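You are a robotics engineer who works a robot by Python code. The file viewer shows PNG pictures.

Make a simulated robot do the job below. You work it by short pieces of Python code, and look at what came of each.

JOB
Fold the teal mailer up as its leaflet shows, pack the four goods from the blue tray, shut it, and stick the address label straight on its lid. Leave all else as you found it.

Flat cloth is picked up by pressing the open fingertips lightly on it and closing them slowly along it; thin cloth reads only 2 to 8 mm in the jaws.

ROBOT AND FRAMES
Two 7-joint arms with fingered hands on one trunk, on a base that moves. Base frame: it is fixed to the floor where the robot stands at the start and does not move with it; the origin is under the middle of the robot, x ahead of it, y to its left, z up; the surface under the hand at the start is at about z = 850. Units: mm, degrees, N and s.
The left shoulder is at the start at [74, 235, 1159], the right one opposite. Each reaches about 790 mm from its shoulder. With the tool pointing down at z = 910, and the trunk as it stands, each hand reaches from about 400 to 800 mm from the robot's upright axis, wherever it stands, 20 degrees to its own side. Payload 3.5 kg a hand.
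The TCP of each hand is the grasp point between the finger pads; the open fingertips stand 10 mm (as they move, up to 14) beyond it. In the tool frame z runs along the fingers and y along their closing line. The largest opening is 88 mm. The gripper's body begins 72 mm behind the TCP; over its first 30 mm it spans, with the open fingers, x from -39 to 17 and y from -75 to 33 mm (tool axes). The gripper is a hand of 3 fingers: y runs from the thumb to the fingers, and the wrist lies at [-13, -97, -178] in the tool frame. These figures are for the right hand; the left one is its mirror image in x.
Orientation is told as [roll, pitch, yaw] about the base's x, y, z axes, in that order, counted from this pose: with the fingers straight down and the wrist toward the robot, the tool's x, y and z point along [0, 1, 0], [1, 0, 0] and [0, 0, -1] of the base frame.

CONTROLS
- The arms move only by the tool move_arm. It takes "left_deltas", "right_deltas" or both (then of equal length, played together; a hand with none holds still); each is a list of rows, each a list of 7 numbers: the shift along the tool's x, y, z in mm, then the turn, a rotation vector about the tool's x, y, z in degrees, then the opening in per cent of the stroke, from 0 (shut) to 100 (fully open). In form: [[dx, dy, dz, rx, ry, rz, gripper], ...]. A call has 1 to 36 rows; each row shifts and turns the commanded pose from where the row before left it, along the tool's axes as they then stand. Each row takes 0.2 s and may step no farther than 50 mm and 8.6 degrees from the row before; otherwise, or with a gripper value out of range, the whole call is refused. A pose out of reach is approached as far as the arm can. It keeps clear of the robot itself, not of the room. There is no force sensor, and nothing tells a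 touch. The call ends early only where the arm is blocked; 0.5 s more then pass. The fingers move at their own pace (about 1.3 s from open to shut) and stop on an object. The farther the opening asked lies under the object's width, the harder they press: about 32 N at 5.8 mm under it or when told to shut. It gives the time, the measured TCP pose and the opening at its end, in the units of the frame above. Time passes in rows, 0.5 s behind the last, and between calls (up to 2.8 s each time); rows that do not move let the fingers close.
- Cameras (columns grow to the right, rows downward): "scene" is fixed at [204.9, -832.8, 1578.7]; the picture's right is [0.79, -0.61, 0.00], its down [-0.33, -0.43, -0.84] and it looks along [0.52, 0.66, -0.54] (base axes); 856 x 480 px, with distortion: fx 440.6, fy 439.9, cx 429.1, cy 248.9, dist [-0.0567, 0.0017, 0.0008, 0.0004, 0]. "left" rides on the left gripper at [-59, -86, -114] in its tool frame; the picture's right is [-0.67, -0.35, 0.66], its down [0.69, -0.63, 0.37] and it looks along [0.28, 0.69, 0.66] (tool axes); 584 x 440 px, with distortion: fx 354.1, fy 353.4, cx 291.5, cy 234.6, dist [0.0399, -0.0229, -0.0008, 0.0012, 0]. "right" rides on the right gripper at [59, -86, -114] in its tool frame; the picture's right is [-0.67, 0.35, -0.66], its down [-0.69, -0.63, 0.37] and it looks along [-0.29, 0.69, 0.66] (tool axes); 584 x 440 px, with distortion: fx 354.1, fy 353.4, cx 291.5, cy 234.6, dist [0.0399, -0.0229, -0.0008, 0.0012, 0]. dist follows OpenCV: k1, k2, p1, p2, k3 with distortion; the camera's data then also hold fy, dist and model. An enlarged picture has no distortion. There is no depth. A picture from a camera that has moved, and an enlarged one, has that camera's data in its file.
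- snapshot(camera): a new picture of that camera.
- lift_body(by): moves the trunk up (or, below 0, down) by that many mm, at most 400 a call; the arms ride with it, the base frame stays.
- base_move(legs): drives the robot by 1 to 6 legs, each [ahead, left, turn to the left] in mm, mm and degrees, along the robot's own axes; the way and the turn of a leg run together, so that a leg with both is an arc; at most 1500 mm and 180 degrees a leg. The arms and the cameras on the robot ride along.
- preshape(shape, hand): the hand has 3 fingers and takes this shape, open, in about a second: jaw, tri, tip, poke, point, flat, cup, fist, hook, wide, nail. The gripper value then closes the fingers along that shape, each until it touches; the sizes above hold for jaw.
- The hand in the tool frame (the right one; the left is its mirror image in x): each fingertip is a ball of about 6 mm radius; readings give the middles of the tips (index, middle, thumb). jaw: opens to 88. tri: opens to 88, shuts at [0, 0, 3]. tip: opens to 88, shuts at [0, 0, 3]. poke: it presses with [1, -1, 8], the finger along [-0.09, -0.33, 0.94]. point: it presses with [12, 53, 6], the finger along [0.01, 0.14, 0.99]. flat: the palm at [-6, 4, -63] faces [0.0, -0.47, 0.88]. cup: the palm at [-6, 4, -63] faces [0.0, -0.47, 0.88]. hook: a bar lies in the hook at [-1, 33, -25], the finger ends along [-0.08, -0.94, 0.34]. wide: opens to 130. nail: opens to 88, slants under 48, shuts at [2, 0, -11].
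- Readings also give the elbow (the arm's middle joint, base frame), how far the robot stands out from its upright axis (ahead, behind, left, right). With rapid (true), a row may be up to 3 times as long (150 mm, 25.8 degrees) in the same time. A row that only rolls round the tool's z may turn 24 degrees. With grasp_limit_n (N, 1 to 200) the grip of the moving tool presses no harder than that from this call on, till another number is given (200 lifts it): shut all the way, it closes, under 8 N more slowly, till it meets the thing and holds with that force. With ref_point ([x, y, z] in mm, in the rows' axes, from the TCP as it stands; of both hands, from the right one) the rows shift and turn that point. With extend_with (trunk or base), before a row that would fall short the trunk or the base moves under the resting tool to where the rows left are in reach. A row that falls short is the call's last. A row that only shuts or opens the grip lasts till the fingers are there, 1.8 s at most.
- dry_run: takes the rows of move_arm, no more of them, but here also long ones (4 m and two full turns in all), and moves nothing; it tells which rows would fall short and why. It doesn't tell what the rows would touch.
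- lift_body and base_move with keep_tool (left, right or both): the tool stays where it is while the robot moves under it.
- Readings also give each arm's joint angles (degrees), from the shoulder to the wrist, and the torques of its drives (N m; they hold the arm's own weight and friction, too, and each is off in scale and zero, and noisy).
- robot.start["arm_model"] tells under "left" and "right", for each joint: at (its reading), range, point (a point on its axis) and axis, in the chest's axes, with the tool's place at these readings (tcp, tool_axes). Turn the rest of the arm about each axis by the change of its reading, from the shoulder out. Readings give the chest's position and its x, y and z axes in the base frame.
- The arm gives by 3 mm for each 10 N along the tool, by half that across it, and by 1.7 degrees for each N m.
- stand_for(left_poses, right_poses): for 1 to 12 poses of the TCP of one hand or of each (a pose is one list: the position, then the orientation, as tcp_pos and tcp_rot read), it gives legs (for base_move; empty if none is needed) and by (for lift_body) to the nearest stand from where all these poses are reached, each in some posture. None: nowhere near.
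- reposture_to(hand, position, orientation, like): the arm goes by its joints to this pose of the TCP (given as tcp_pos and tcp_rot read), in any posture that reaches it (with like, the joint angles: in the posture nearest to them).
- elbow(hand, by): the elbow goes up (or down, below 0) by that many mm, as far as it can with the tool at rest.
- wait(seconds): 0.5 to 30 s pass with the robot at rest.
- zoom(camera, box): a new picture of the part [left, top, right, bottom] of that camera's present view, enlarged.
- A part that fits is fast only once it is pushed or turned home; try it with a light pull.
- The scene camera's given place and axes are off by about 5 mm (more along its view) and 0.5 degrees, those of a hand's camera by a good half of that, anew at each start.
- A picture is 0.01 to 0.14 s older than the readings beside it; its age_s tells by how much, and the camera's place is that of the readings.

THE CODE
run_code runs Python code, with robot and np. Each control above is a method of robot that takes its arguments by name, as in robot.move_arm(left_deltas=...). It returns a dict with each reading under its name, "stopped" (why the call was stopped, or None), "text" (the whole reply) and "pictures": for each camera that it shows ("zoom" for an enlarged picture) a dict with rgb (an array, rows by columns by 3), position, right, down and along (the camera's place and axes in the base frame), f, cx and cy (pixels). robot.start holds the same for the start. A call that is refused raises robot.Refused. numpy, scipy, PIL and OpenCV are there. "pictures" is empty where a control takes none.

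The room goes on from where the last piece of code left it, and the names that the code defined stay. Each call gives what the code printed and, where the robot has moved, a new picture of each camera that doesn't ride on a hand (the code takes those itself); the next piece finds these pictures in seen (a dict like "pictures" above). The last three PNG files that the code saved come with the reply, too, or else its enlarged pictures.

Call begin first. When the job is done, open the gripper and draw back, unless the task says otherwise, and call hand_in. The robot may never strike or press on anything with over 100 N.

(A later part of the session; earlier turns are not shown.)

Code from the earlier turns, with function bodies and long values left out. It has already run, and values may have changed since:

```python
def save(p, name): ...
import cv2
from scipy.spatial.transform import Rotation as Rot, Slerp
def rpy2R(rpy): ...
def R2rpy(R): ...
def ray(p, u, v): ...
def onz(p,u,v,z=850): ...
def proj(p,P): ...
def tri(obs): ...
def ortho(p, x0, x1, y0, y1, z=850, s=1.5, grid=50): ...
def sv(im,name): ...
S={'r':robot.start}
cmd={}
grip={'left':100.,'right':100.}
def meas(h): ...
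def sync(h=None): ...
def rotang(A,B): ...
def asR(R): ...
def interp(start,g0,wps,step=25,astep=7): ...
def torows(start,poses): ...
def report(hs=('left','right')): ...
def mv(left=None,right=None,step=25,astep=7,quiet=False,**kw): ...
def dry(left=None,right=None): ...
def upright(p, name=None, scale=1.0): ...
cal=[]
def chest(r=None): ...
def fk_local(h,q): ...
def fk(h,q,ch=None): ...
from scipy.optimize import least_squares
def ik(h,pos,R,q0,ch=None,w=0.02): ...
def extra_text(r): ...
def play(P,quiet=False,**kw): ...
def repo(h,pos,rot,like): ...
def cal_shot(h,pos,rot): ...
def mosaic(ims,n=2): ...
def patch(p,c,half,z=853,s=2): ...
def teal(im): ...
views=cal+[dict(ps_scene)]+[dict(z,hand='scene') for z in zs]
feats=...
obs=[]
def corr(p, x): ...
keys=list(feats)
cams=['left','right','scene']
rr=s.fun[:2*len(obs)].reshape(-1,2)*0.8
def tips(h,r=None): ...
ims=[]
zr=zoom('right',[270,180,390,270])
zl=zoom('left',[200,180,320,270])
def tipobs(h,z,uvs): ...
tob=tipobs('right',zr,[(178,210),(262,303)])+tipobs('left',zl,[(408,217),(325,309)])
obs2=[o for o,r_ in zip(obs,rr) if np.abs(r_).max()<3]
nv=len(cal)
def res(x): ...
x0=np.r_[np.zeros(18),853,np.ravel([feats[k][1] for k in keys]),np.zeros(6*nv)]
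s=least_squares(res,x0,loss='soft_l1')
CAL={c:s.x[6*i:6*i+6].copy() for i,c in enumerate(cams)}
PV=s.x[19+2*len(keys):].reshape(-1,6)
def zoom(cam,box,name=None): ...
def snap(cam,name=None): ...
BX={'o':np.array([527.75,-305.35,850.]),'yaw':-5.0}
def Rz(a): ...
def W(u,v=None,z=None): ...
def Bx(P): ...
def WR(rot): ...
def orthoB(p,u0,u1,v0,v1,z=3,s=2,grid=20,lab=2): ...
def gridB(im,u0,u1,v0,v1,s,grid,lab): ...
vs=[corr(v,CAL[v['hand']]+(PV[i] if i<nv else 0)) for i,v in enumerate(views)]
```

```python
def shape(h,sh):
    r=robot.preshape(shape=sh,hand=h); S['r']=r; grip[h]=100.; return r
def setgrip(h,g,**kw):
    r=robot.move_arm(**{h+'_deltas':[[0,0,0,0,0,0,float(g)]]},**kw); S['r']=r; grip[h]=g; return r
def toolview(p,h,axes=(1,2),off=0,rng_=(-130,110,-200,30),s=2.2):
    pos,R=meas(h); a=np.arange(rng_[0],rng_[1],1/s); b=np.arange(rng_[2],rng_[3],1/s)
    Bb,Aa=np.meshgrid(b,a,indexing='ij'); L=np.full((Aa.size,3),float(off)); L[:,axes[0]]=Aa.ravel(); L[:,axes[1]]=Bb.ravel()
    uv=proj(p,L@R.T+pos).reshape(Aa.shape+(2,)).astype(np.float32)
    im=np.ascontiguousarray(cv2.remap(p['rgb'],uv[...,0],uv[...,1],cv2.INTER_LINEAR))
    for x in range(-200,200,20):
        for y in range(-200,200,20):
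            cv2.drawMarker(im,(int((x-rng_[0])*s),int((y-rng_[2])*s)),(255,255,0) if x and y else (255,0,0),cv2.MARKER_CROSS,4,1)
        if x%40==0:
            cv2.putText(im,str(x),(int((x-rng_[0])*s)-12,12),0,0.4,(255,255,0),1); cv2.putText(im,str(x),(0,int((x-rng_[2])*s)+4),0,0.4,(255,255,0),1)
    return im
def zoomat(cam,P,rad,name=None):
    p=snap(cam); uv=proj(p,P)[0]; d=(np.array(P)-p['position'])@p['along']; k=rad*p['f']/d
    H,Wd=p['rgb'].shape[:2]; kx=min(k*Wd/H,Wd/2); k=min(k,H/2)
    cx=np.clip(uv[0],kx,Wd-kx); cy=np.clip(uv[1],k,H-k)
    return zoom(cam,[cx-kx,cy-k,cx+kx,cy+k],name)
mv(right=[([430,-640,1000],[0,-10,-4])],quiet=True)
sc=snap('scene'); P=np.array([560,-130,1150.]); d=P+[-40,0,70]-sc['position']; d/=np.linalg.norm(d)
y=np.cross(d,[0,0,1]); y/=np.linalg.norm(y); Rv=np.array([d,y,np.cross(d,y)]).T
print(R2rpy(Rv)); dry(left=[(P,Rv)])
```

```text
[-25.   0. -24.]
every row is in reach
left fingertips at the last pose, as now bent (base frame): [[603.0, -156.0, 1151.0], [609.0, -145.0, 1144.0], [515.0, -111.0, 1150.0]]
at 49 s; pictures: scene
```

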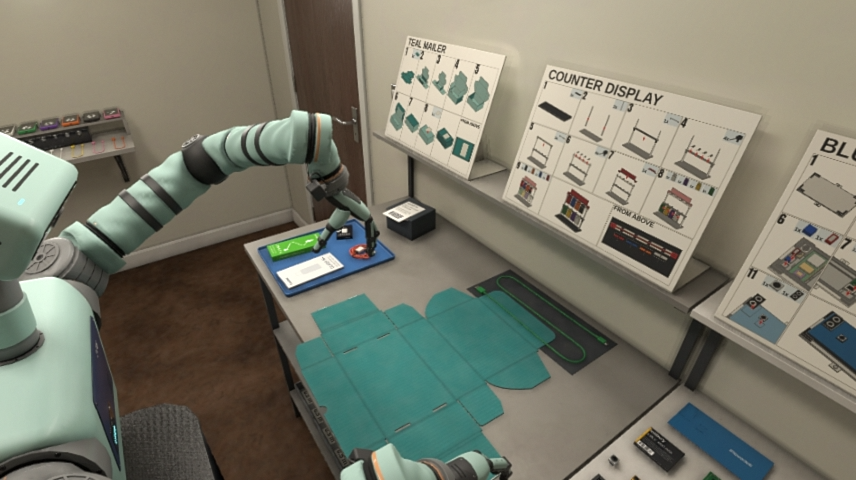

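```python
mv(left=[(P,Rv)])
ims=[]
def hshot(label):
    pos,R=meas('left'); z=zoomat('scene',pos+R@[0,-10,-85],150)
    im=toolview(z,'left'); cv2.putText(im,label,(300,40),0,0.8,(255,255,255),2); ims.append(im); print(label,S['r']['left_fingertips'],S['r']['left_width'])
hshot('jaw100'); setgrip('left',0); hshot('jaw0')
shape('left','point'); hshot('point'); shape('left','poke'); hshot('poke')
shape('left','nail'); setgrip('left',45); hshot('nail45'); setgrip('left',0); hshot('nail0')
sv(mosaic(ims,3),'a.png'); ims=[]
shape('left','flat'); hshot('flat'); shape('left','hook'); hshot('hook'); shape('left','wide'); hshot('wide')
shape('left','jaw')
sv(mosaic(ims,3),'b.png')
```

```text
left pos [ 560.4 -129.6 1150.3] rot [-25.1   0.  -24. ] w 87.7 err [0.4 0.4 0.3] 0.1 deg J [ 79.  62. -33.  89. 120. -93.  60.]
jaw100 [[-5.2, 49.3, 2.3], [8.7, 49.9, 2.2], [-0.5, -49.8, 0.8]] 87.7
jaw0 [[-5.5, 1.8, 2.9], [8.9, 1.7, 2.5], [1.2, -6.0, 3.5]] 0.1
point [[-10.3, 53.8, 0.5], [8.7, -6.6, -45.5], [-15.6, 28.2, -22.3]] 0.1
poke [[-1.1, 6.7, 3.4], [7.7, -3.1, -34.8], [-10.0, 1.5, -32.5]] 0.1
nail45 [[-0.3, 26.1, -10.5], [7.8, -2.4, -40.5], [-0.2, -26.7, -10.7]] 40.8
nail0 [[-3.3, 3.2, -10.4], [7.8, -2.4, -40.5], [-1.7, -6.1, -11.4]] 0.2
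flat [[-6.7, 75.8, -15.0], [8.9, 86.6, -11.7], [-39.2, 43.6, -36.8]] 80.5
hook [[-5.6, 26.9, -14.1], [9.7, 33.5, -6.4], [-41.1, 41.0, -35.1]] 39.8
wide [[-4.1, 69.0, -11.9], [8.4, 65.6, -9.2], [-7.2, -63.4, -7.7]] 108.1
at 67 s; pictures: scene, a.png, b.png
```

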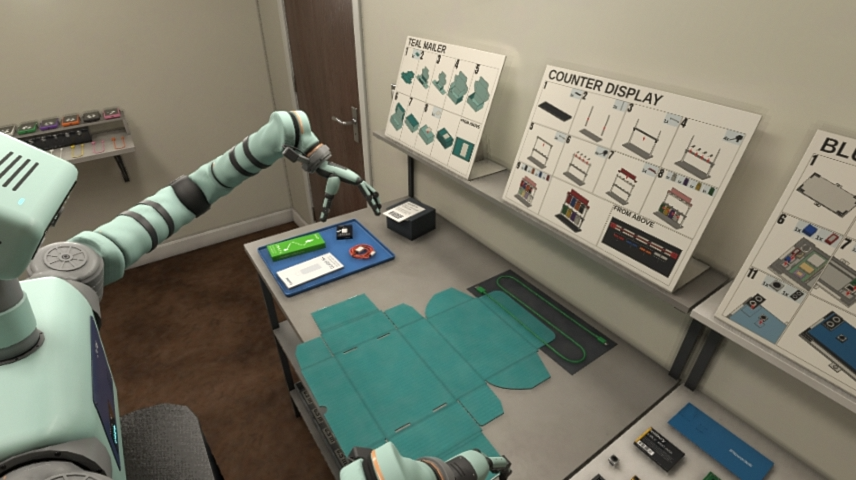

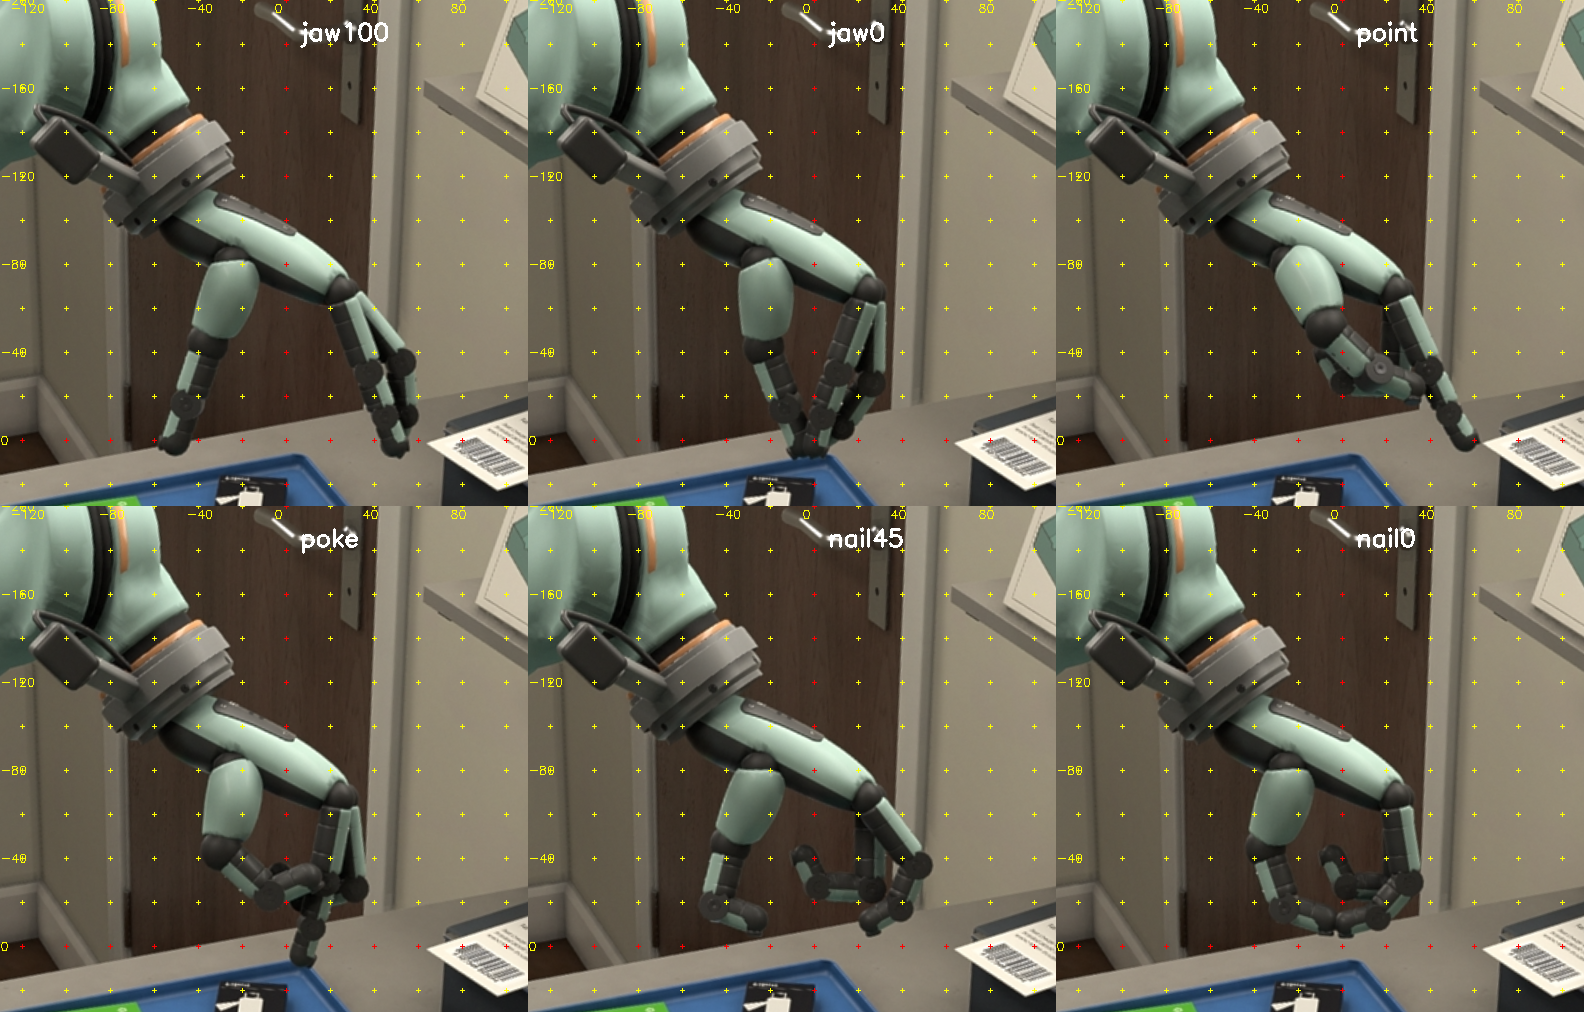

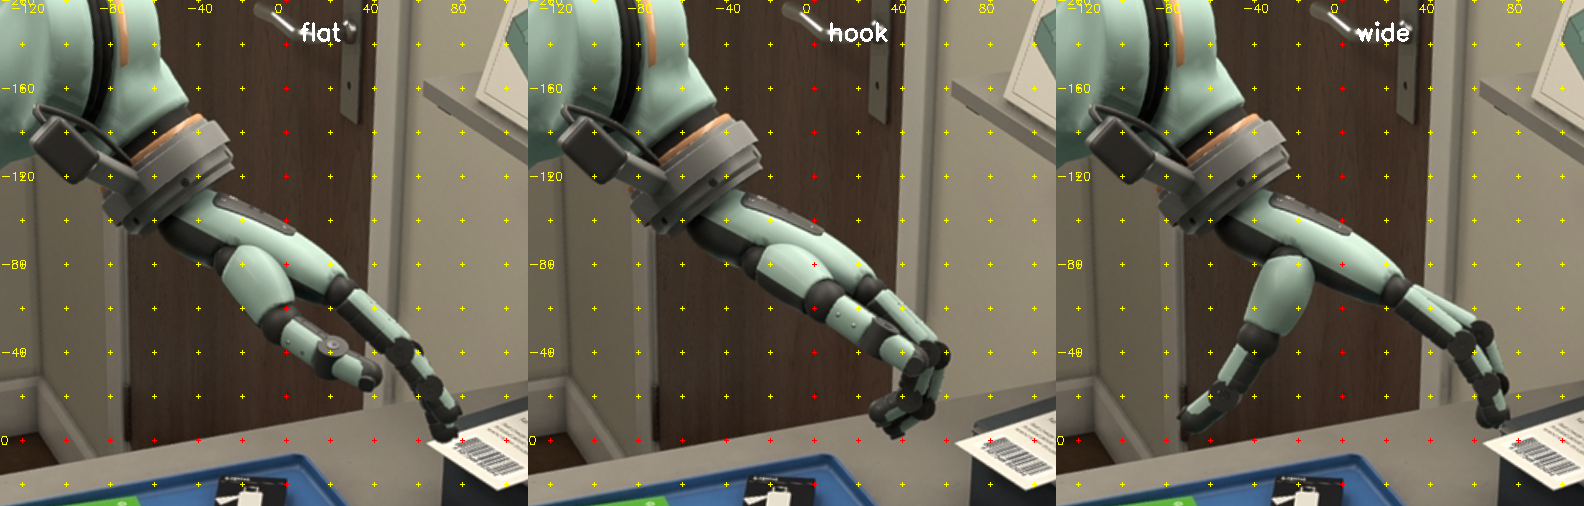

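```python
def B(u,v,z,rot=None,g=None,n=None):
    w=[W(u,v,z), None if rot is None else WR(rot), g]
    if n: w.append(n)
    return tuple(w)
mv(left=[B(20,0,150,[0,0,-80]),B(20,0,20,[0,0,-80])])
def st(h):
    r=S['r']; print(h,'tcpB',Bx(meas(h)[0]),'cmd',Bx(cmd[h][0]),'tipsB',Bx(tips(h)).round(1).tolist(),'w',r[h+'_width'],'tq',r[h+'_joint torques'])
st('left')
for z in [15,13,11,9.5,8]:
    mv(left=[B(20,0,z)],quiet=True); st('left')
```

```text
left pos [ 549.6 -307.3  870. ] rot [  0.1   0.1 -84.8] w 80.9 err [ 1.9 -0.2  0. ] 0.2 deg J [ 66.  21. -40.  65.  98. -84. -16.]
left tcpB [21.9 -0.  20. ] cmd [20.  0. 20.] tipsB [[25.7, -50.1, 18.2], [39.8, -48.2, 15.6], [13.0, 48.6, 19.1]] w 80.9 tq [14.52, 3.49, 5.44, 3.04, 0.16, 0.25, 0.01]
left tcpB [22.6 -1.6 15.3] cmd [20.  0. 15.] tipsB [[26.3, -51.6, 13.5], [40.4, -49.8, 10.9], [13.6, 47.1, 14.4]] w 80.9 tq [15.09, 2.67, 5.42, 2.95, 0.12, 0.36, -0.02]
left tcpB [20.7 -0.  13.8] cmd [20.  0. 13.] tipsB [[24.5, -50.1, 12.0], [38.6, -48.2, 9.4], [11.8, 48.6, 12.9]] w 80.9 tq [14.34, 2.75, 5.2, 3.01, 0.16, 0.27, -0.02]
left tcpB [22.1 -1.  11.7] cmd [20.  0. 11.] tipsB [[25.9, -51.1, 10.1], [40.5, -48.4, 8.3], [13.1, 47.6, 10.6]] w 80.9 tq [12.97, 3.05, 4.44, 2.96, -0.01, 0.06, -0.03]
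left tcpB [22.3 -0.5 11.4] cmd [20.   0.   9.5] tipsB [[26.1, -50.5, 9.9], [39.7, -49.1, 8.4], [13.2, 48.2, 10.2]] w 80.9 tq [13.33, 2.75, 4.28, 2.2, -0.22, -0.03, -0.07]
left tcpB [22.  -0.9 11.4] cmd [20.  0.  8.] tipsB [[25.7, -51.0, 10.0], [39.3, -47.9, 8.9], [13.1, 47.8, 10.1]] w 80.3 tq [11.94, 2.98, 3.83, 2.4, -0.22, -0.18, -0.03]
at 75 s; pictures: scene
```

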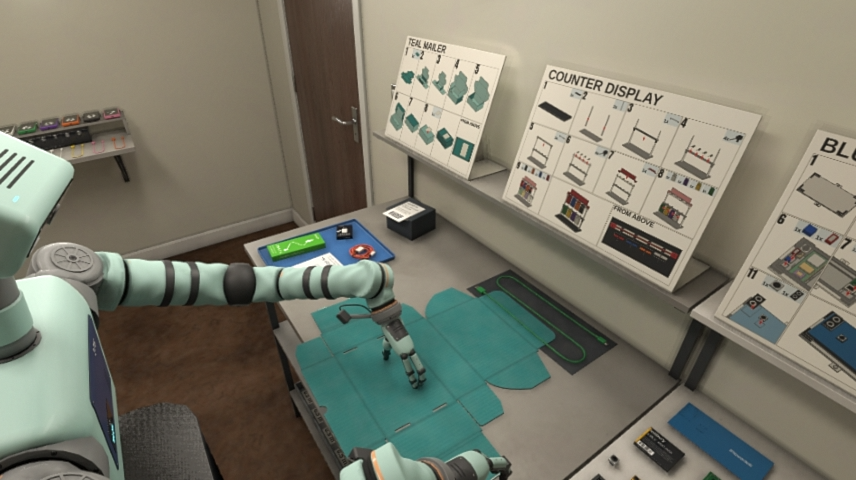

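```python
B0=dict(o=BX['o'].copy(),yaw=BX['yaw'])
z0=zoom('scene',[400,250,640,420])
mv(left=[B(5,0,7.5)],step=5); st('left')
z1=zoom('scene',[400,250,640,420])
sv(mosaic([orthoB(z0,200,480,-240,200,s=2),orthoB(z1,200,480,-240,200,s=2)],1),'a.png')
```

```text
left pos [ 534.7 -306.6  862.4] rot [  0.2  -0.7 -84.5] w 80.7 err [ 2.  -0.8  4.9] 0.9 deg J [ 63.  22. -40.  71.  97. -83. -14.]
left tcpB [ 7.  -0.6 12.4] cmd [5.  0.  7.5] tipsB [[11.0, -50.7, 11.3], [26.4, -49.0, 9.5], [-2.2, 48.0, 10.8]] w 80.7 tq [11.59, 2.97, 2.92, 1.88, 0.07, -0.8, -0.07]
at 78 s; pictures: scene, a.png
```

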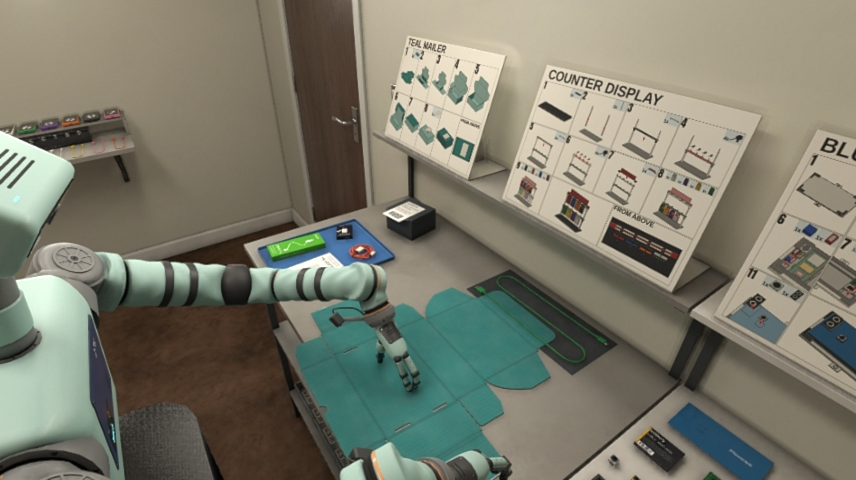

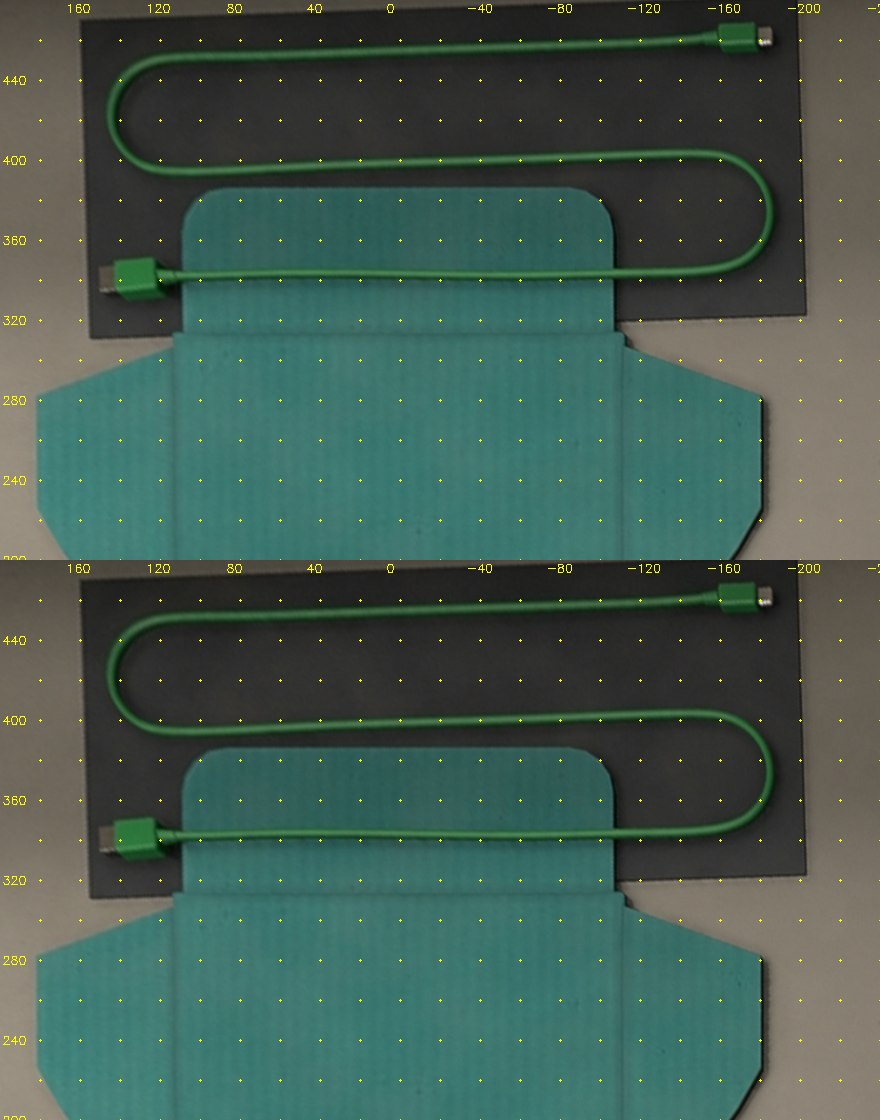

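```python
mv(left=[B(5,0,70)],quiet=True)
mv(left=[B(102,245,60,[0,0,-10],0)],right=[B(102,-245,60,[0,0,10],0)])
robot.wait(seconds=0.5)
mv(left=[B(102,245,14)],right=[B(102,-245,14)],quiet=True); st('left'); st('right')
for z in [11,9,7.5]:
    mv(left=[B(102,245,z)],right=[B(102,-245,z)],quiet=True); st('left'); st('right')
sv(mosaic([snap('left'),snap('right')]),'a.png')
```

```text
left pos [649.6 -71.4 911.6] rot [  0.1   0.  -15. ] w 0.0 err [-1.1 -1.2  1.6] 0.1 deg J [ 59.  45. -34.  78.  72. -81.  45.]
right pos [ 610.5 -560.   909.9] rot [0.  0.1 5.1] w 0.3 err [ 2.5 -1.7 -0.1] 0.1 deg J [ 75.  60. -67.  81.  81. -60.  52.]
left tcpB [102.3 244.   14.1] cmd [102. 245.  14.] tipsB [[98.7, 239.7, 12.4], [103.6, 252.9, 11.8], [103.8, 246.4, 13.8]] w 0.0 tq [13.43, 5.88, 5.6, 2.36, -0.22, 0.33, -0.01]
right tcpB [ 103.3 -245.1   14.7] cmd [ 102. -245.   14.] tipsB [[99.5, -240.6, 12.8], [106.1, -253.5, 12.4], [106.9, -245.9, 14.3]] w 0.3 tq [13.89, 4.16, 6.37, 1.26, -0.03, 0.32, 0.08]
left tcpB [102.7 243.6  10.7] cmd [102. 245.  11.] tipsB [[99.1, 239.3, 9.0], [104.1, 252.5, 8.4], [104.2, 246.0, 10.4]] w 0.0 tq [13.54, 6.42, 6.08, 2.7, -0.19, 0.3, 0.04]
right tcpB [ 104.6 -246.5   10.4] cmd [ 102. -245.   11.] tipsB [[100.8, -242.0, 8.5], [107.4, -254.9, 8.1], [108.2, -247.3, 10.0]] w 0.3 tq [14.15, 5.19, 6.64, 1.62, -0.06, 0.29, 0.14]
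left tcpB [102.2 244.3   9.6] cmd [102. 245.   9.] tipsB [[98.6, 240.0, 7.9], [103.6, 253.2, 7.3], [103.8, 246.7, 9.3]] w 0.0 tq [13.64, 5.95, 6.14, 3.04, -0.22, 0.26, 0.04]
right tcpB [ 103.1 -245.5    9. ] cmd [ 102. -245.    9.] tipsB [[99.3, -241.0, 7.1], [106.0, -253.9, 6.7], [106.7, -246.3, 8.6]] w 0.3 tq [13.18, 5.01, 6.88, 1.48, 0.06, 0.26, 0.02]
left tcpB [101.3 246.    9. ] cmd [102.  245.    7.5] tipsB [[97.7, 241.7, 7.3], [102.7, 254.9, 6.7], [102.8, 248.4, 8.7]] w 0.0 tq [12.96, 5.57, 5.44, 2.1, -0.13, 0.12, -0.04]
right tcpB [ 103.  -245.7    8.7] cmd [ 102.  -245.     7.5] tipsB [[99.1, -241.2, 6.8], [105.8, -254.2, 6.4], [106.5, -246.5, 8.3]] w 0.3 tq [11.5, 3.84, 4.69, 0.91, 0.06, -0.08, -0.04]
at 89 s; pictures: scene, a.png
```

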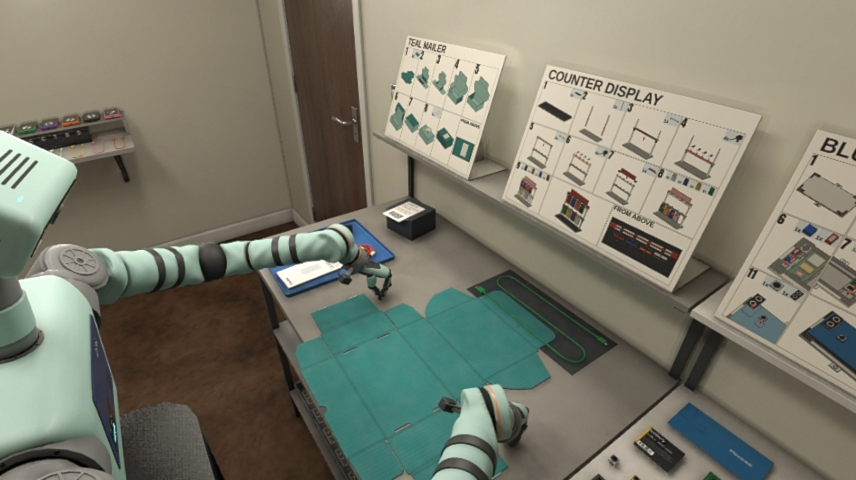

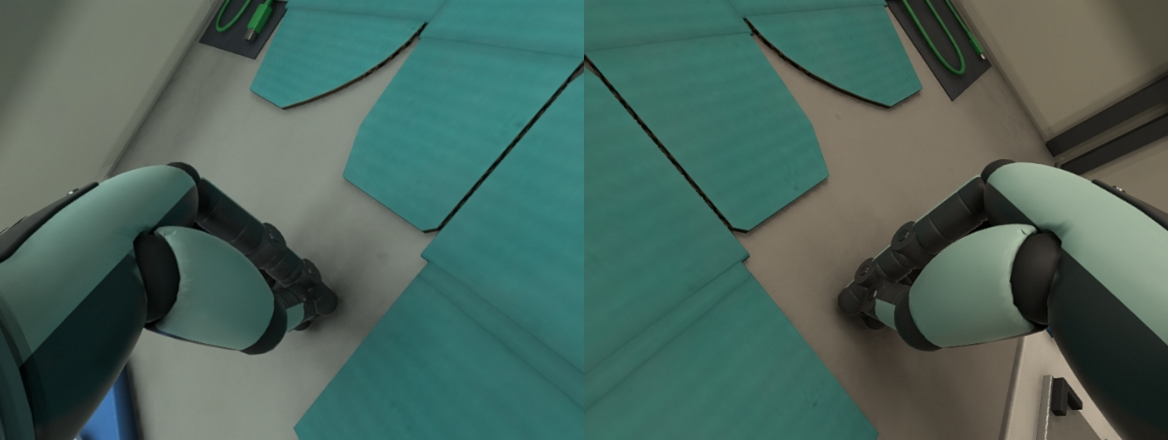

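```python
mv(left=[B(68,245,8.3)],right=[B(68,-245,8.3)],step=5,quiet=True); st('left'); st('right')
z1=zoom('scene',[400,250,640,420])
sv(orthoB(z1,200,480,-240,200,s=2),'a.png')
sv(mosaic([snap('left'),snap('right')]),'b.png')
```

```text
left tcpB [ 68.  244.4   9.1] cmd [ 68.  245.    8.3] tipsB [[65.1, 238.5, 7.4], [69.0, 252.1, 6.7], [68.6, 245.4, 10.0]] w 0.0 tq [12.22, 5.25, 5.15, 2.37, -0.02, 0.08, -0.02]
right tcpB [  67.9 -246.8    9.7] cmd [  68.  -245.     8.3] tipsB [[65.7, -241.9, 7.3], [70.8, -256.8, 6.9], [69.6, -249.3, 7.7]] w 0.3 tq [11.74, 4.55, 5.86, 1.75, 0.25, 0.15, 0.11]
at 92 s; pictures: scene, a.png, b.png
```

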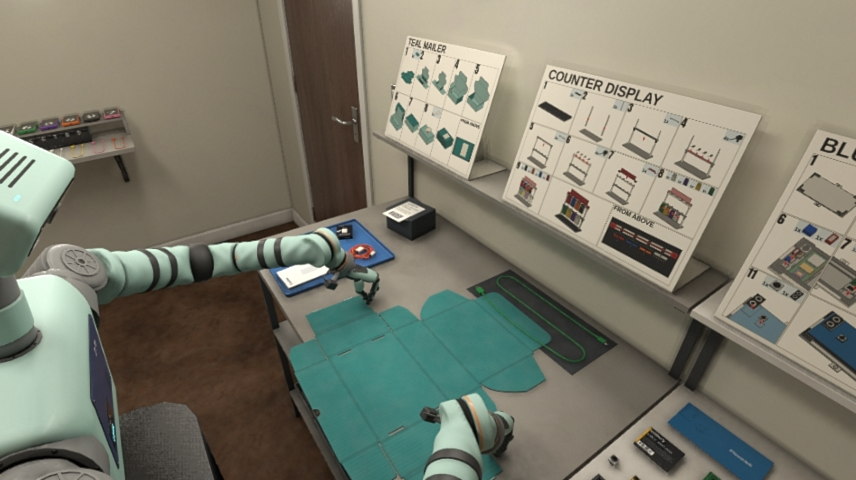

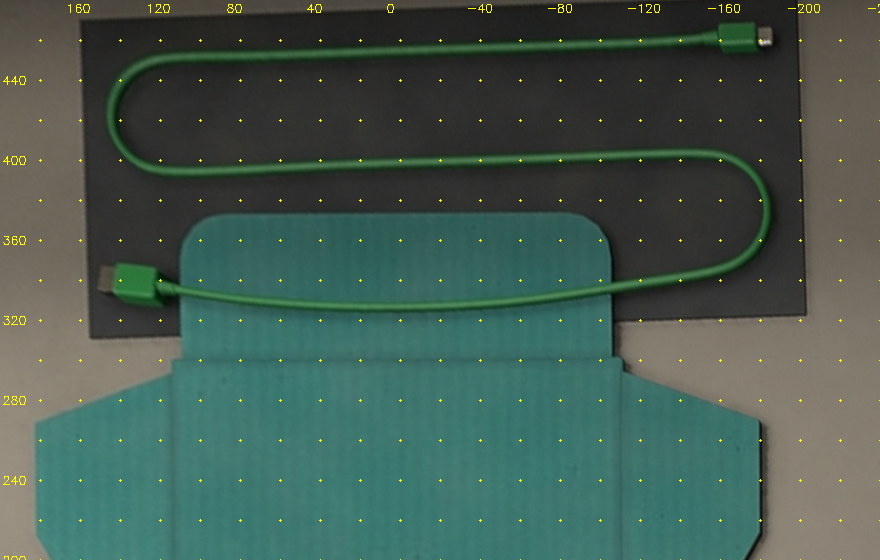

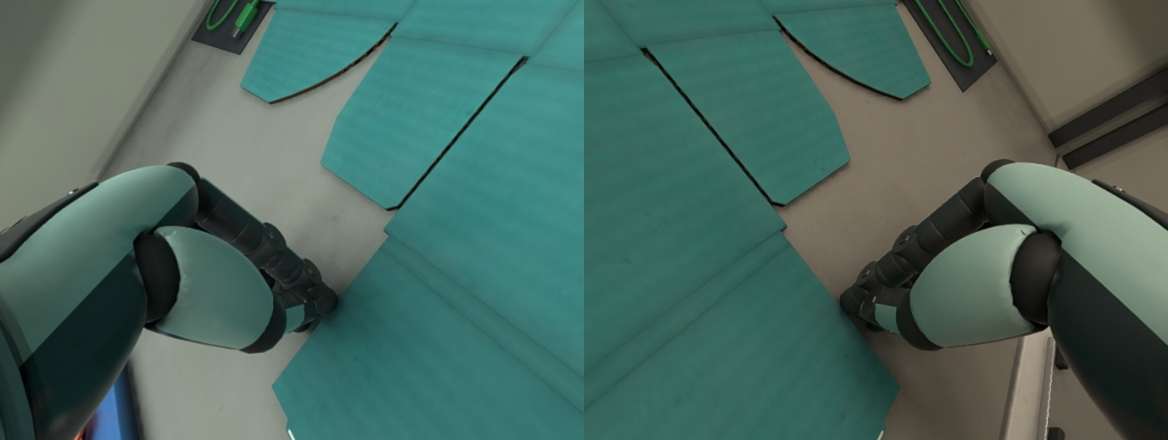

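```python
mv(left=[B(78,245,12),B(78,245,90)],right=[B(78,-245,12),B(78,-245,90)],quiet=True)
def mir(poly): return [(u,-v) for u,v in poly]
PAN={} # name: (parent, hinge point (u,v), outward dir (du,dv), polygon)
PAN['base']=(None,None,None,[(-79,-122.5),(79,-122.5),(79,122.5),(-79,122.5)])
PAN['front']=('base',(-79,0),(-1,0),[(-79,-120),(-79,120),(-157,120),(-157,-120)])
PAN['back']=('base',(79,0),(1,0),[(79,-120),(79,120),(157.5,120),(157.5,-120)])
PAN['lid']=('back',(157.5,0),(1,0),[(157.5,-112),(157.5,112),(313.5,112),(313.5,-112)])
PAN['tuck']=('lid',(313.5,0),(1,0),[(313.5,-108),(313.5,108),(366,108),(381,101),(387,86),(387,-86),(381,-101),(366,-108)])
ear=[(82,120),(82,190),(86,194.5),(139,194.5),(151.5,170),(155,120)]
wing=[(160,112),(163,127),(175,146),(196,164),(226,181),(282,181),(307,112)]
for sd,sg in (('L',1),('R',-1)):
    f=(lambda p:p) if sg==1 else mir
    PAN['eB'+sd]=('back',(0,120*sg),(0,sg),f(ear))
    PAN['eF'+sd]=('front',(0,120*sg),(0,sg),f([(-u,v) for u,v in ear]))
    PAN['w'+sd]=('lid',(0,112*sg),(0,sg),f(wing))
    PAN['s'+sd]=('base',(0,122.5*sg),(0,sg),f([(-80.5,122.5),(80.5,122.5),(80.5,202),(-80.5,202)]))
    PAN['t'+sd]=('s'+sd,(0,202*sg),(0,sg),f([(-76.5,202),(76.5,202),(76.5,208),(-76.5,208)]))
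    PAN['i'+sd]=('t'+sd,(0,208*sg),(0,sg),f([(-76.5,208),(76.5,208),(73.5,284),(-73.5,284)]))
ANG={k:0. for k in PAN}
ZM=1.5
def ptf(name,ang=None):
    ang=ang or ANG; par,hp,d,_=PAN[name]
    if par is None: return np.eye(3),np.zeros(3)
    R,t=ptf(par,ang); ax=np.cross([d[0],d[1],0],[0,0,1.]); p=np.array([hp[0],hp[1],ZM])
    Ri=Rot.from_rotvec(ax*np.radians(ang[name])).as_matrix()
    return R@Ri, R@(p-Ri@p)+t
def ppt(name,u,v,n=0,ang=None):
    R,t=ptf(name,ang); return R@np.array([u,v,ZM+n])+t
def ppoly(name,ang=None,n=0): return np.array([ppt(name,u,v,n,ang) for u,v in PAN[name][3]])
def drawl(im,p,P,col,closed=True):
    P=np.array(P); P=np.vstack([P,P[:1]]) if closed else P
    Q=np.vstack([np.linspace(P[i],P[i+1],12) for i in range(len(P)-1)])
    C=(Q-p['position']); dep=C@p['along']; ok=(dep>20)&(np.linalg.norm(C,axis=1)<dep*1.7)
    uv=proj(p,Q)
    for i in range(len(Q)-1):
        if ok[i] and ok[i+1]: cv2.line(im,tuple((uv[i]*16).astype(int).tolist()),tuple((uv[i+1]*16).astype(int).tolist()),col,1,cv2.LINE_AA,4)
def overlay(p,ang=None,names=None,n=0,col=(255,60,200)):
    im=np.ascontiguousarray(p['rgb'].copy())
    for k in (names or PAN): drawl(im,p,W(ppoly(k,ang,n)),col)
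    if names is None or 'base' in names:
        for a in(1,-1):
            for b in (1,-1): drawl(im,p,W([[a*26,b*114.3,3],[a*58,b*114.3,3],[a*58,b*118.7,3],[a*26,b*118.7,3]]),(255,255,0))
    return im
def shiftB(du,dv,dyaw=0):
    BX['o']=W(du,dv,0); BX['yaw']+=dyaw
shiftB(-13,0)
mv(left=[B(40,10,70,[0,0,-80],100)],right=[B(-150,-200,110,[0,-20,30])])
sv(overlay(zoom('scene',[280,280,520,480]),n=1.5),'a.png')
sv(mosaic([overlay(snap('left'),n=1.5),overlay(snap('right'),n=1.5)]),'b.png')
```

```text
STOPPED/SHORT None
left pos [ 558.1 -297.2  919.5] rot [  0.1  -0.2 -85.1] w 81.7 err [ 2.6  0.5 -0.5] 0.2 deg J [ 70.  23. -37.  68. 103. -91. -11.]
right pos [ 374.5 -500.6  957.2] rot [  0.2 -18.1  23.2] w 0.3 err [ 26.6 -10.2  -2.8] 2.6 deg J [ 12.  48.   0. 144.  71. -87.  46.]
Traceback (most recent call last):
  File "code25", line 48, in <module>
    mv(left=[B(40,10,70,[0,0,-80],100)],right=[B(-150,-200,110,[0,-20,30])])
    ~~^^^^^^^^^^^^^^^^^^^^^^^^^^^^^^^^^^^^^^^^^^^^^^^^^^^^^^^^^^^^^^^^^^^^^^
  File "code4", line 53, in mv
    return play(P,quiet,**kw)
  File "code13", line 19, in play
    raise RuntimeError('move fell short')
RuntimeError: move fell short
at 99 s; pictures: scene
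```

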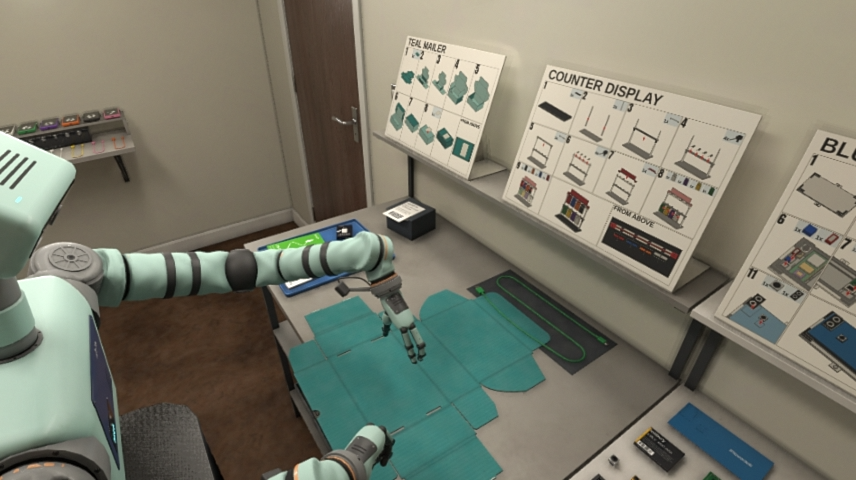

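```python
print([l for l in S['r']['text'].split('\n')][:3], [k for k in S['r'] if k not in robot.start])
r=robot.base_move(legs=[[-50,0,0]]); S['r']=r; sync(); print(r['robot x, y, heading'])
shape('right','point'); robot.wait(seconds=1); S['r']=robot.wait(seconds=0.5); print(S['r']['right_fingertips'])
TIP={'right':np.array(S['r']['right_fingertips'][0])}
def T(h,P,rot,g=None,n=None,tip=None):
    R=WR(rot); t=TIP[h] if tip is None else np.array(tip,float)
    w=[W(P)-R@t,R,g]
    if n: w.append(n)
    return tuple(w)
def frontpt(a,r=62,v=-30,off=7.5):
    return ppt('front',-79-r,v,-off,dict(ANG,front=a))
rot=[0,-50,35]
wp=[T('right',[-200,-60,70],rot),T('right',[-190,-55,-22],rot),T('right',[-141,-30,-22],rot)]+[T('right',frontpt(a),rot) for a in (0,45,90,135)]
dry(right=wp); dry(left=[B(40,10,8,[0,0,-60])])
```

```text
['time: 99.2', 'left_tcp_pos: [558.1, -297.2, 919.5]', 'left_tcp_rot: [0.1, -0.2, -85.1]'] ['right hand out of reach, approached as far as the arm can', "left joints allow a turn about the tool's z of", "right joints allow a turn about the tool's z of"]
[-70.2, -258.4, -3.9]
[[12.0, 52.7, -0.3], [-8.2, -5.8, -47.8], [14.6, 25.6, -22.1]]
right hand would fall short: row 1, 2 (row 1: joint 4 at its end (1 is at the shoulder); short by 149.0 mm and 33.0 degrees; another posture of the arm reaches the last pose; with extend_with the robot looks for a place from which the rows are in reach)
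right fingertips at the last pose, as now bent (base frame): [[472.0, -329.0, 901.0], [418.0, -384.0, 886.0], [440.0, -344.0, 895.0]]
every row is in reach
left fingertips at the last pose, as now bent (base frame): [[572.0, -341.0, 855.0], [586.0, -338.0, 854.0], [535.0, -252.0, 857.0]]
at 107 s; pictures: scene
```

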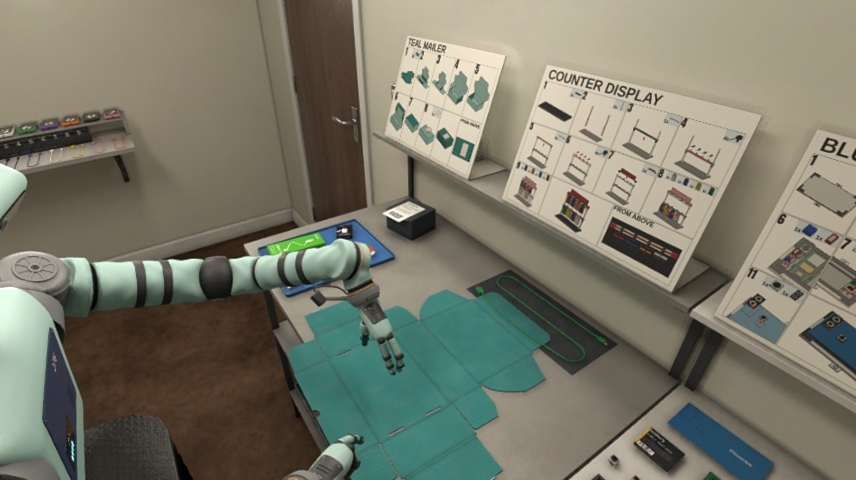

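```python
BASEKEYS=set(robot.start.keys())
def extra_text(r): return [(k,r[k]) for k in r if k not in BASEKEYS and 'joints allow' not in k]
def play(P,quiet=False,tol=15,**kw):
    n=max(len(v) for v in P.values())
    for h in P: P[h]=P[h]+[P[h][-1]]*(n-len(P[h]))
    for i in range(0,n,36):
        a={h+'_deltas':torows(cmd[h],P[h][i:i+36]) for h in P}
        r=robot.move_arm(**a,**kw); S['r']=r
        for h in P:
            e=P[h][i:i+36][-1]; cmd[h]=(e[0],e[1]); grip[h]=e[2]
        ex=extra_text(r)
        big=any(np.linalg.norm(meas(h)[0]-cmd[h][0])>tol or rotang(meas(h)[1],cmd[h][1])>6 for h in P)
        if ex: print('NOTE',ex)
        if r['stopped'] or big or any('reach' in k for k,_ in ex):
            print('STOPPED/SHORT',r['stopped']); report(P.keys())
            for h in P: sync(h)
            raise RuntimeError('move fell short')
    if not quiet: report(P.keys())
    return True
def chk(h,wps,q=None,ch=None):
    q=np.array(S['r'][h+'_joint angles']) if q is None else q; R=cmd[h][1]
    for w in wps:
        if w[1] is not None: R=asR(w[1])
        q,e=ik(h,np.array(w[0],float),R,q,ch,w=0.05); pts=fk(h,q,ch)[2]
        print('  ',h,Bx(w[0]).round(0),'err %.1f'%e,'J',q.round(0),'elbow',pts[3].round(0),'wrist',pts[5].round(0),'d',round(np.linalg.norm(pts[5]-pts[1])))
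rot=[0,-45,58]
wp=[T('right',[-150,-100,90],rot),T('right',[-190,-70,60],rot),T('right',[-185,-65,-25],rot),T('right',[-141,-30,-25],rot)]+[T('right',frontpt(a),rot) for a in (0,45,90,135)]
chk('right',wp); _=dry(right=wp)
```

```text
right [-159. -138.   53.] err 0.2 J [  4.  15.   6. 121. 101. -73. -32.] elbow [ -29. -582.  852.] wrist [ 237. -590.  960.] d 338
   right [-199. -108.   23.] err 0.0 J [ -5.   9.   2. 125.  96. -72. -39.] elbow [ -75. -546.  847.] wrist [ 200. -557.  930.] d 323
   right [-194. -103.  -62.] err 0.0 J [ -6.   3.   2. 109. 102. -72. -59.] elbow [ -80. -517.  845.] wrist [ 205. -552.  845.] d 387
   right [-150.  -68.  -62.] err 0.0 J [  2.  -0.   1. 102.  95. -69. -58.] elbow [ -34. -501.  841.] wrist [ 252. -521.  845.] d 413
   right [-150.  -68.  -43.] err 0.0 J [  3.   1.   0. 106.  94. -69. -54.] elbow [ -34. -504.  841.] wrist [ 252. -521.  864.] d 400
   right [-138.  -68.    3.] err 0.0 J [  6.   3.   0. 112.  90. -71. -42.] elbow [ -14. -515.  841.] wrist [ 265. -522.  910.] d 378
   right [-96. -68.  26.] err 0.0 J [ 15.   4.   2. 107.  89. -71. -38.] elbow [  32. -524.  848.] wrist [ 307. -526.  933.] d 396
   right [-50. -68.  13.] err 0.0 J [ 22.   4.   4.  95.  92. -70. -44.] elbow [  72. -524.  858.] wrist [ 352. -530.  920.] d 440
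every row is in reach
right fingertips at the last pose, as now bent (base frame): [[472.0, -329.0, 901.0], [443.0, -401.0, 893.0], [448.0, -355.0, 898.0]]
at 109 s; pictures: scene
```

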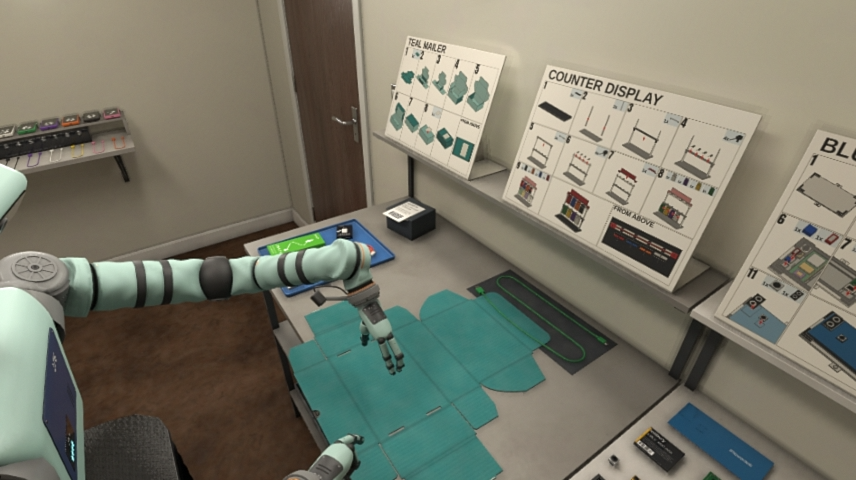

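```python
mv(left=[B(40,10,30,[0,0,-60]),B(40,10,7.5,None,None,3)],quiet=True); st('left')
mv(right=wp[:4]); st('right')
sv(overlay(zoom('scene',[280,280,520,480]),n=1.5),'a.png')
sv(mosaic([overlay(snap('left'),n=1.5),overlay(snap('right'),n=1.5)]),'b.png')
```

```text
left tcpB [41.1  8.9 11.7] cmd [40.  10.   7.5] tipsB [[60.4, -34.3, 10.0], [75.2, -29.1, 9.4], [15.7, 52.9, 10.5]] w 81.4 tq [10.81, 2.46, 2.38, 1.73, -0.3, -0.47, -0.12]
right pos [ 357.8 -359.4  787.3] rot [ -0.1 -45.4  53. ] w 0.3 err [-1.2 -0.8 -0.2] 0.4 deg J [  5.  20. -16. 103. 102. -44. -63.]
right tcpB [-151.6  -68.7  -62.7] cmd [-150.5  -67.8  -62.5] tipsB [[-142.3, -31.1, -25.0], [-164.9, -105.3, -33.3], [-162.8, -59.0, -29.0]] w 0.3 tq [5.52, -0.34, 2.92, 5.49, 0.55, 0.64, 0.16]
at 117 s; pictures: scene, a.png, b.png
```

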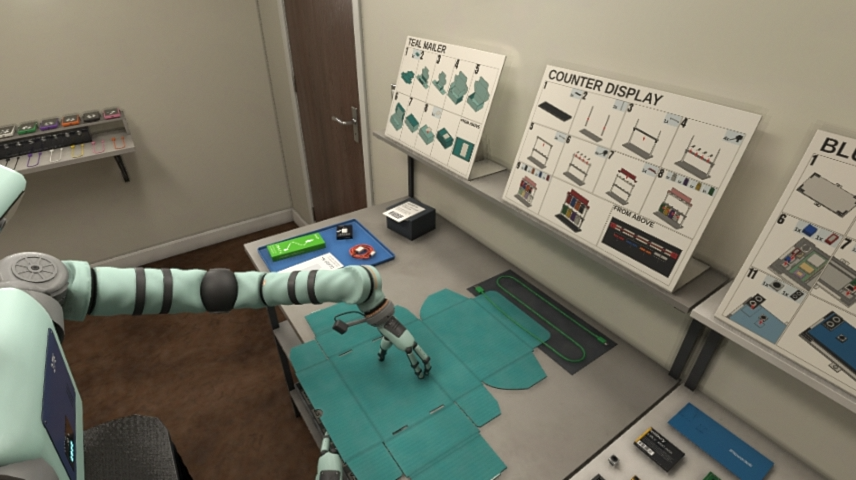

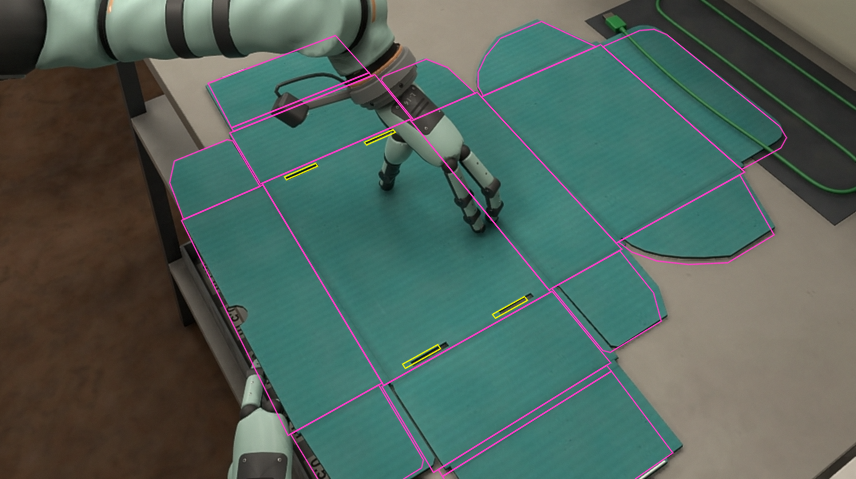

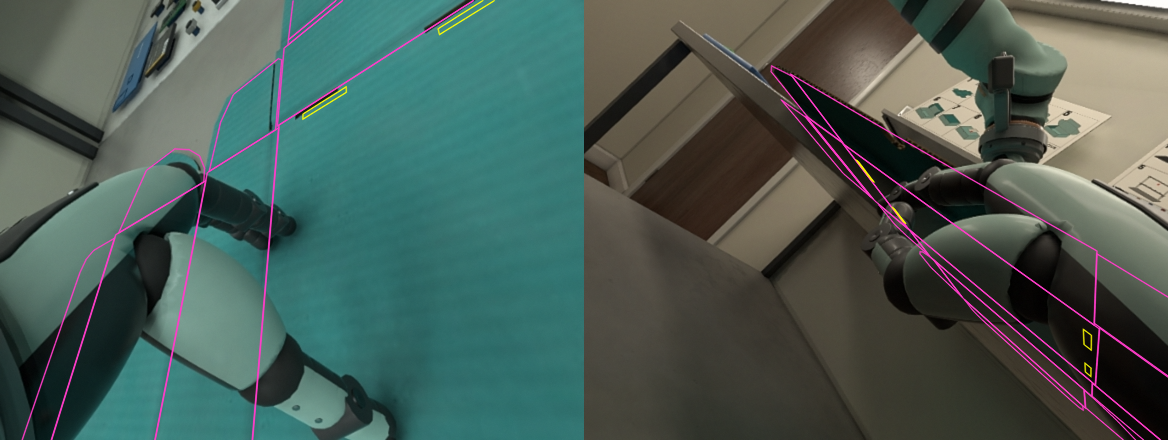

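```python
def find_slots(p,which=None,rad=16,verbose=True):
    out=[]
    for a,b in (which or [(1,1),(-1,1),(1,-1),(-1,-1)]):
        c=np.array([a*42,b*116.5]); s_=3
        im=orthoB(p,c[0]-16-rad,c[0]+16+rad,c[1]-rad,c[1]+rad,z=3,s=s_,grid=0)
        t=teal(im); t=np.median(t)-t
        Tm=np.zeros((40*s_,10*s_),np.float32); Tm[4*s_:36*s_,8:22]=1; Tm=cv2.GaussianBlur(Tm,(0,0),2)
        g=im.astype(np.float32)[...,1]; t=t/max(np.median(teal(im)),.05)+np.clip(1-g/np.median(g),0,1)
        m=cv2.matchTemplate(t.astype(np.float32),Tm,cv2.TM_CCOEFF_NORMED); _,sc,_,(j,i)=cv2.minMaxLoc(m)
        P=np.array([c[0]+16+rad-(i+20*s_-.5)/s_, c[1]+rad-(j+5*s_-.5)/s_])
        if verbose: print((a,b),'%.2f'%sc,P-c)
        if sc>0.6: out.append((c,P))
    return out
def fit2d(pairs,apply=True):
    A=np.array([a for a,b in pairs],float); Bb=np.array([b for a,b in pairs],float)
    a=A-A.mean(0); b=Bb-Bb.mean(0); th=np.degrees(np.arctan2((a[:,0]*b[:,1]-a[:,1]*b[:,0]).sum(),(a*b).sum()))
    t=Bb.mean(0)-Rz(th)[:2,:2]@A.mean(0); rs=np.abs(A@Rz(th)[:2,:2].T+t-Bb).max()
    if apply: shiftB(t[0],t[1],th)
    print('shift',t,'turn %.2f'%th,'res %.1f'%rs,'->',BX['o'],round(BX['yaw'],2))
z=zoom('scene',[280,280,520,480]); fit2d(find_slots(z))
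sv(overlay(z,n=1.5),'a.png')
```

```text
(1, 1) 0.49 [1.5 0.2]
(-1, 1) 0.62 [ 2.2 -1.5]
(1, -1) 0.95 [ 5.8 -0.5]
(-1, -1) 0.91 [ 6.5 -2.2]
shift [ 4.2 -1.2] turn 0.97 res 0.4 -> [ 518.9 -305.7  850. ] -4.03
at 119 s; pictures: a.png
```

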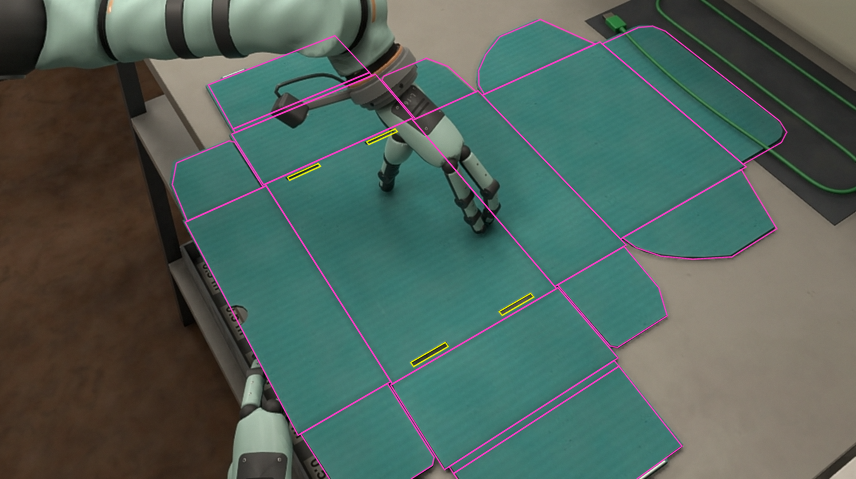

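```python
rot=[0,-45,48]
wp=[T('right',[-148,-30,-20],[0,-45,52]),T('right',[-144,-30,-6],rot)]+[T('right',frontpt(a),rot) for a in range(10,100,10)]
mv(right=wp,step=12); st('right'); st('left')
z=zoom('scene',[280,280,520,480]); sv(overlay(z,dict(ANG,front=90)),'a.png')
```

```text
right pos [ 411.8 -363.3  877.7] rot [ -0.2 -45.   44.5] w 80.7 err [-0.3  0.6  1.7] 0.4 deg J [ 12.  17. -11. 113.  75. -46. -29.]
right tcpB [-102.7  -64.9   27.7] cmd [-102.4  -65.6   26. ] tipsB [[-87.3, -30.1, 64.1], [-122.6, -99.8, 57.9], [-112.1, -53.3, 61.4]] w 80.7 tq [7.6, -0.73, 3.99, 6.42, 0.2, 1.41, 0.24]
left tcpB [36.8 10.5 12.7] cmd [36.  10.5  7.5] tipsB [[56.8, -33.8, 10.0], [69.8, -29.9, 9.5], [12.7, 53.7, 11.5]] w 80.2 tq [8.44, 2.46, 1.53, 0.97, -0.18, -0.67, -0.09]
at 124 s; pictures: scene, a.png
```

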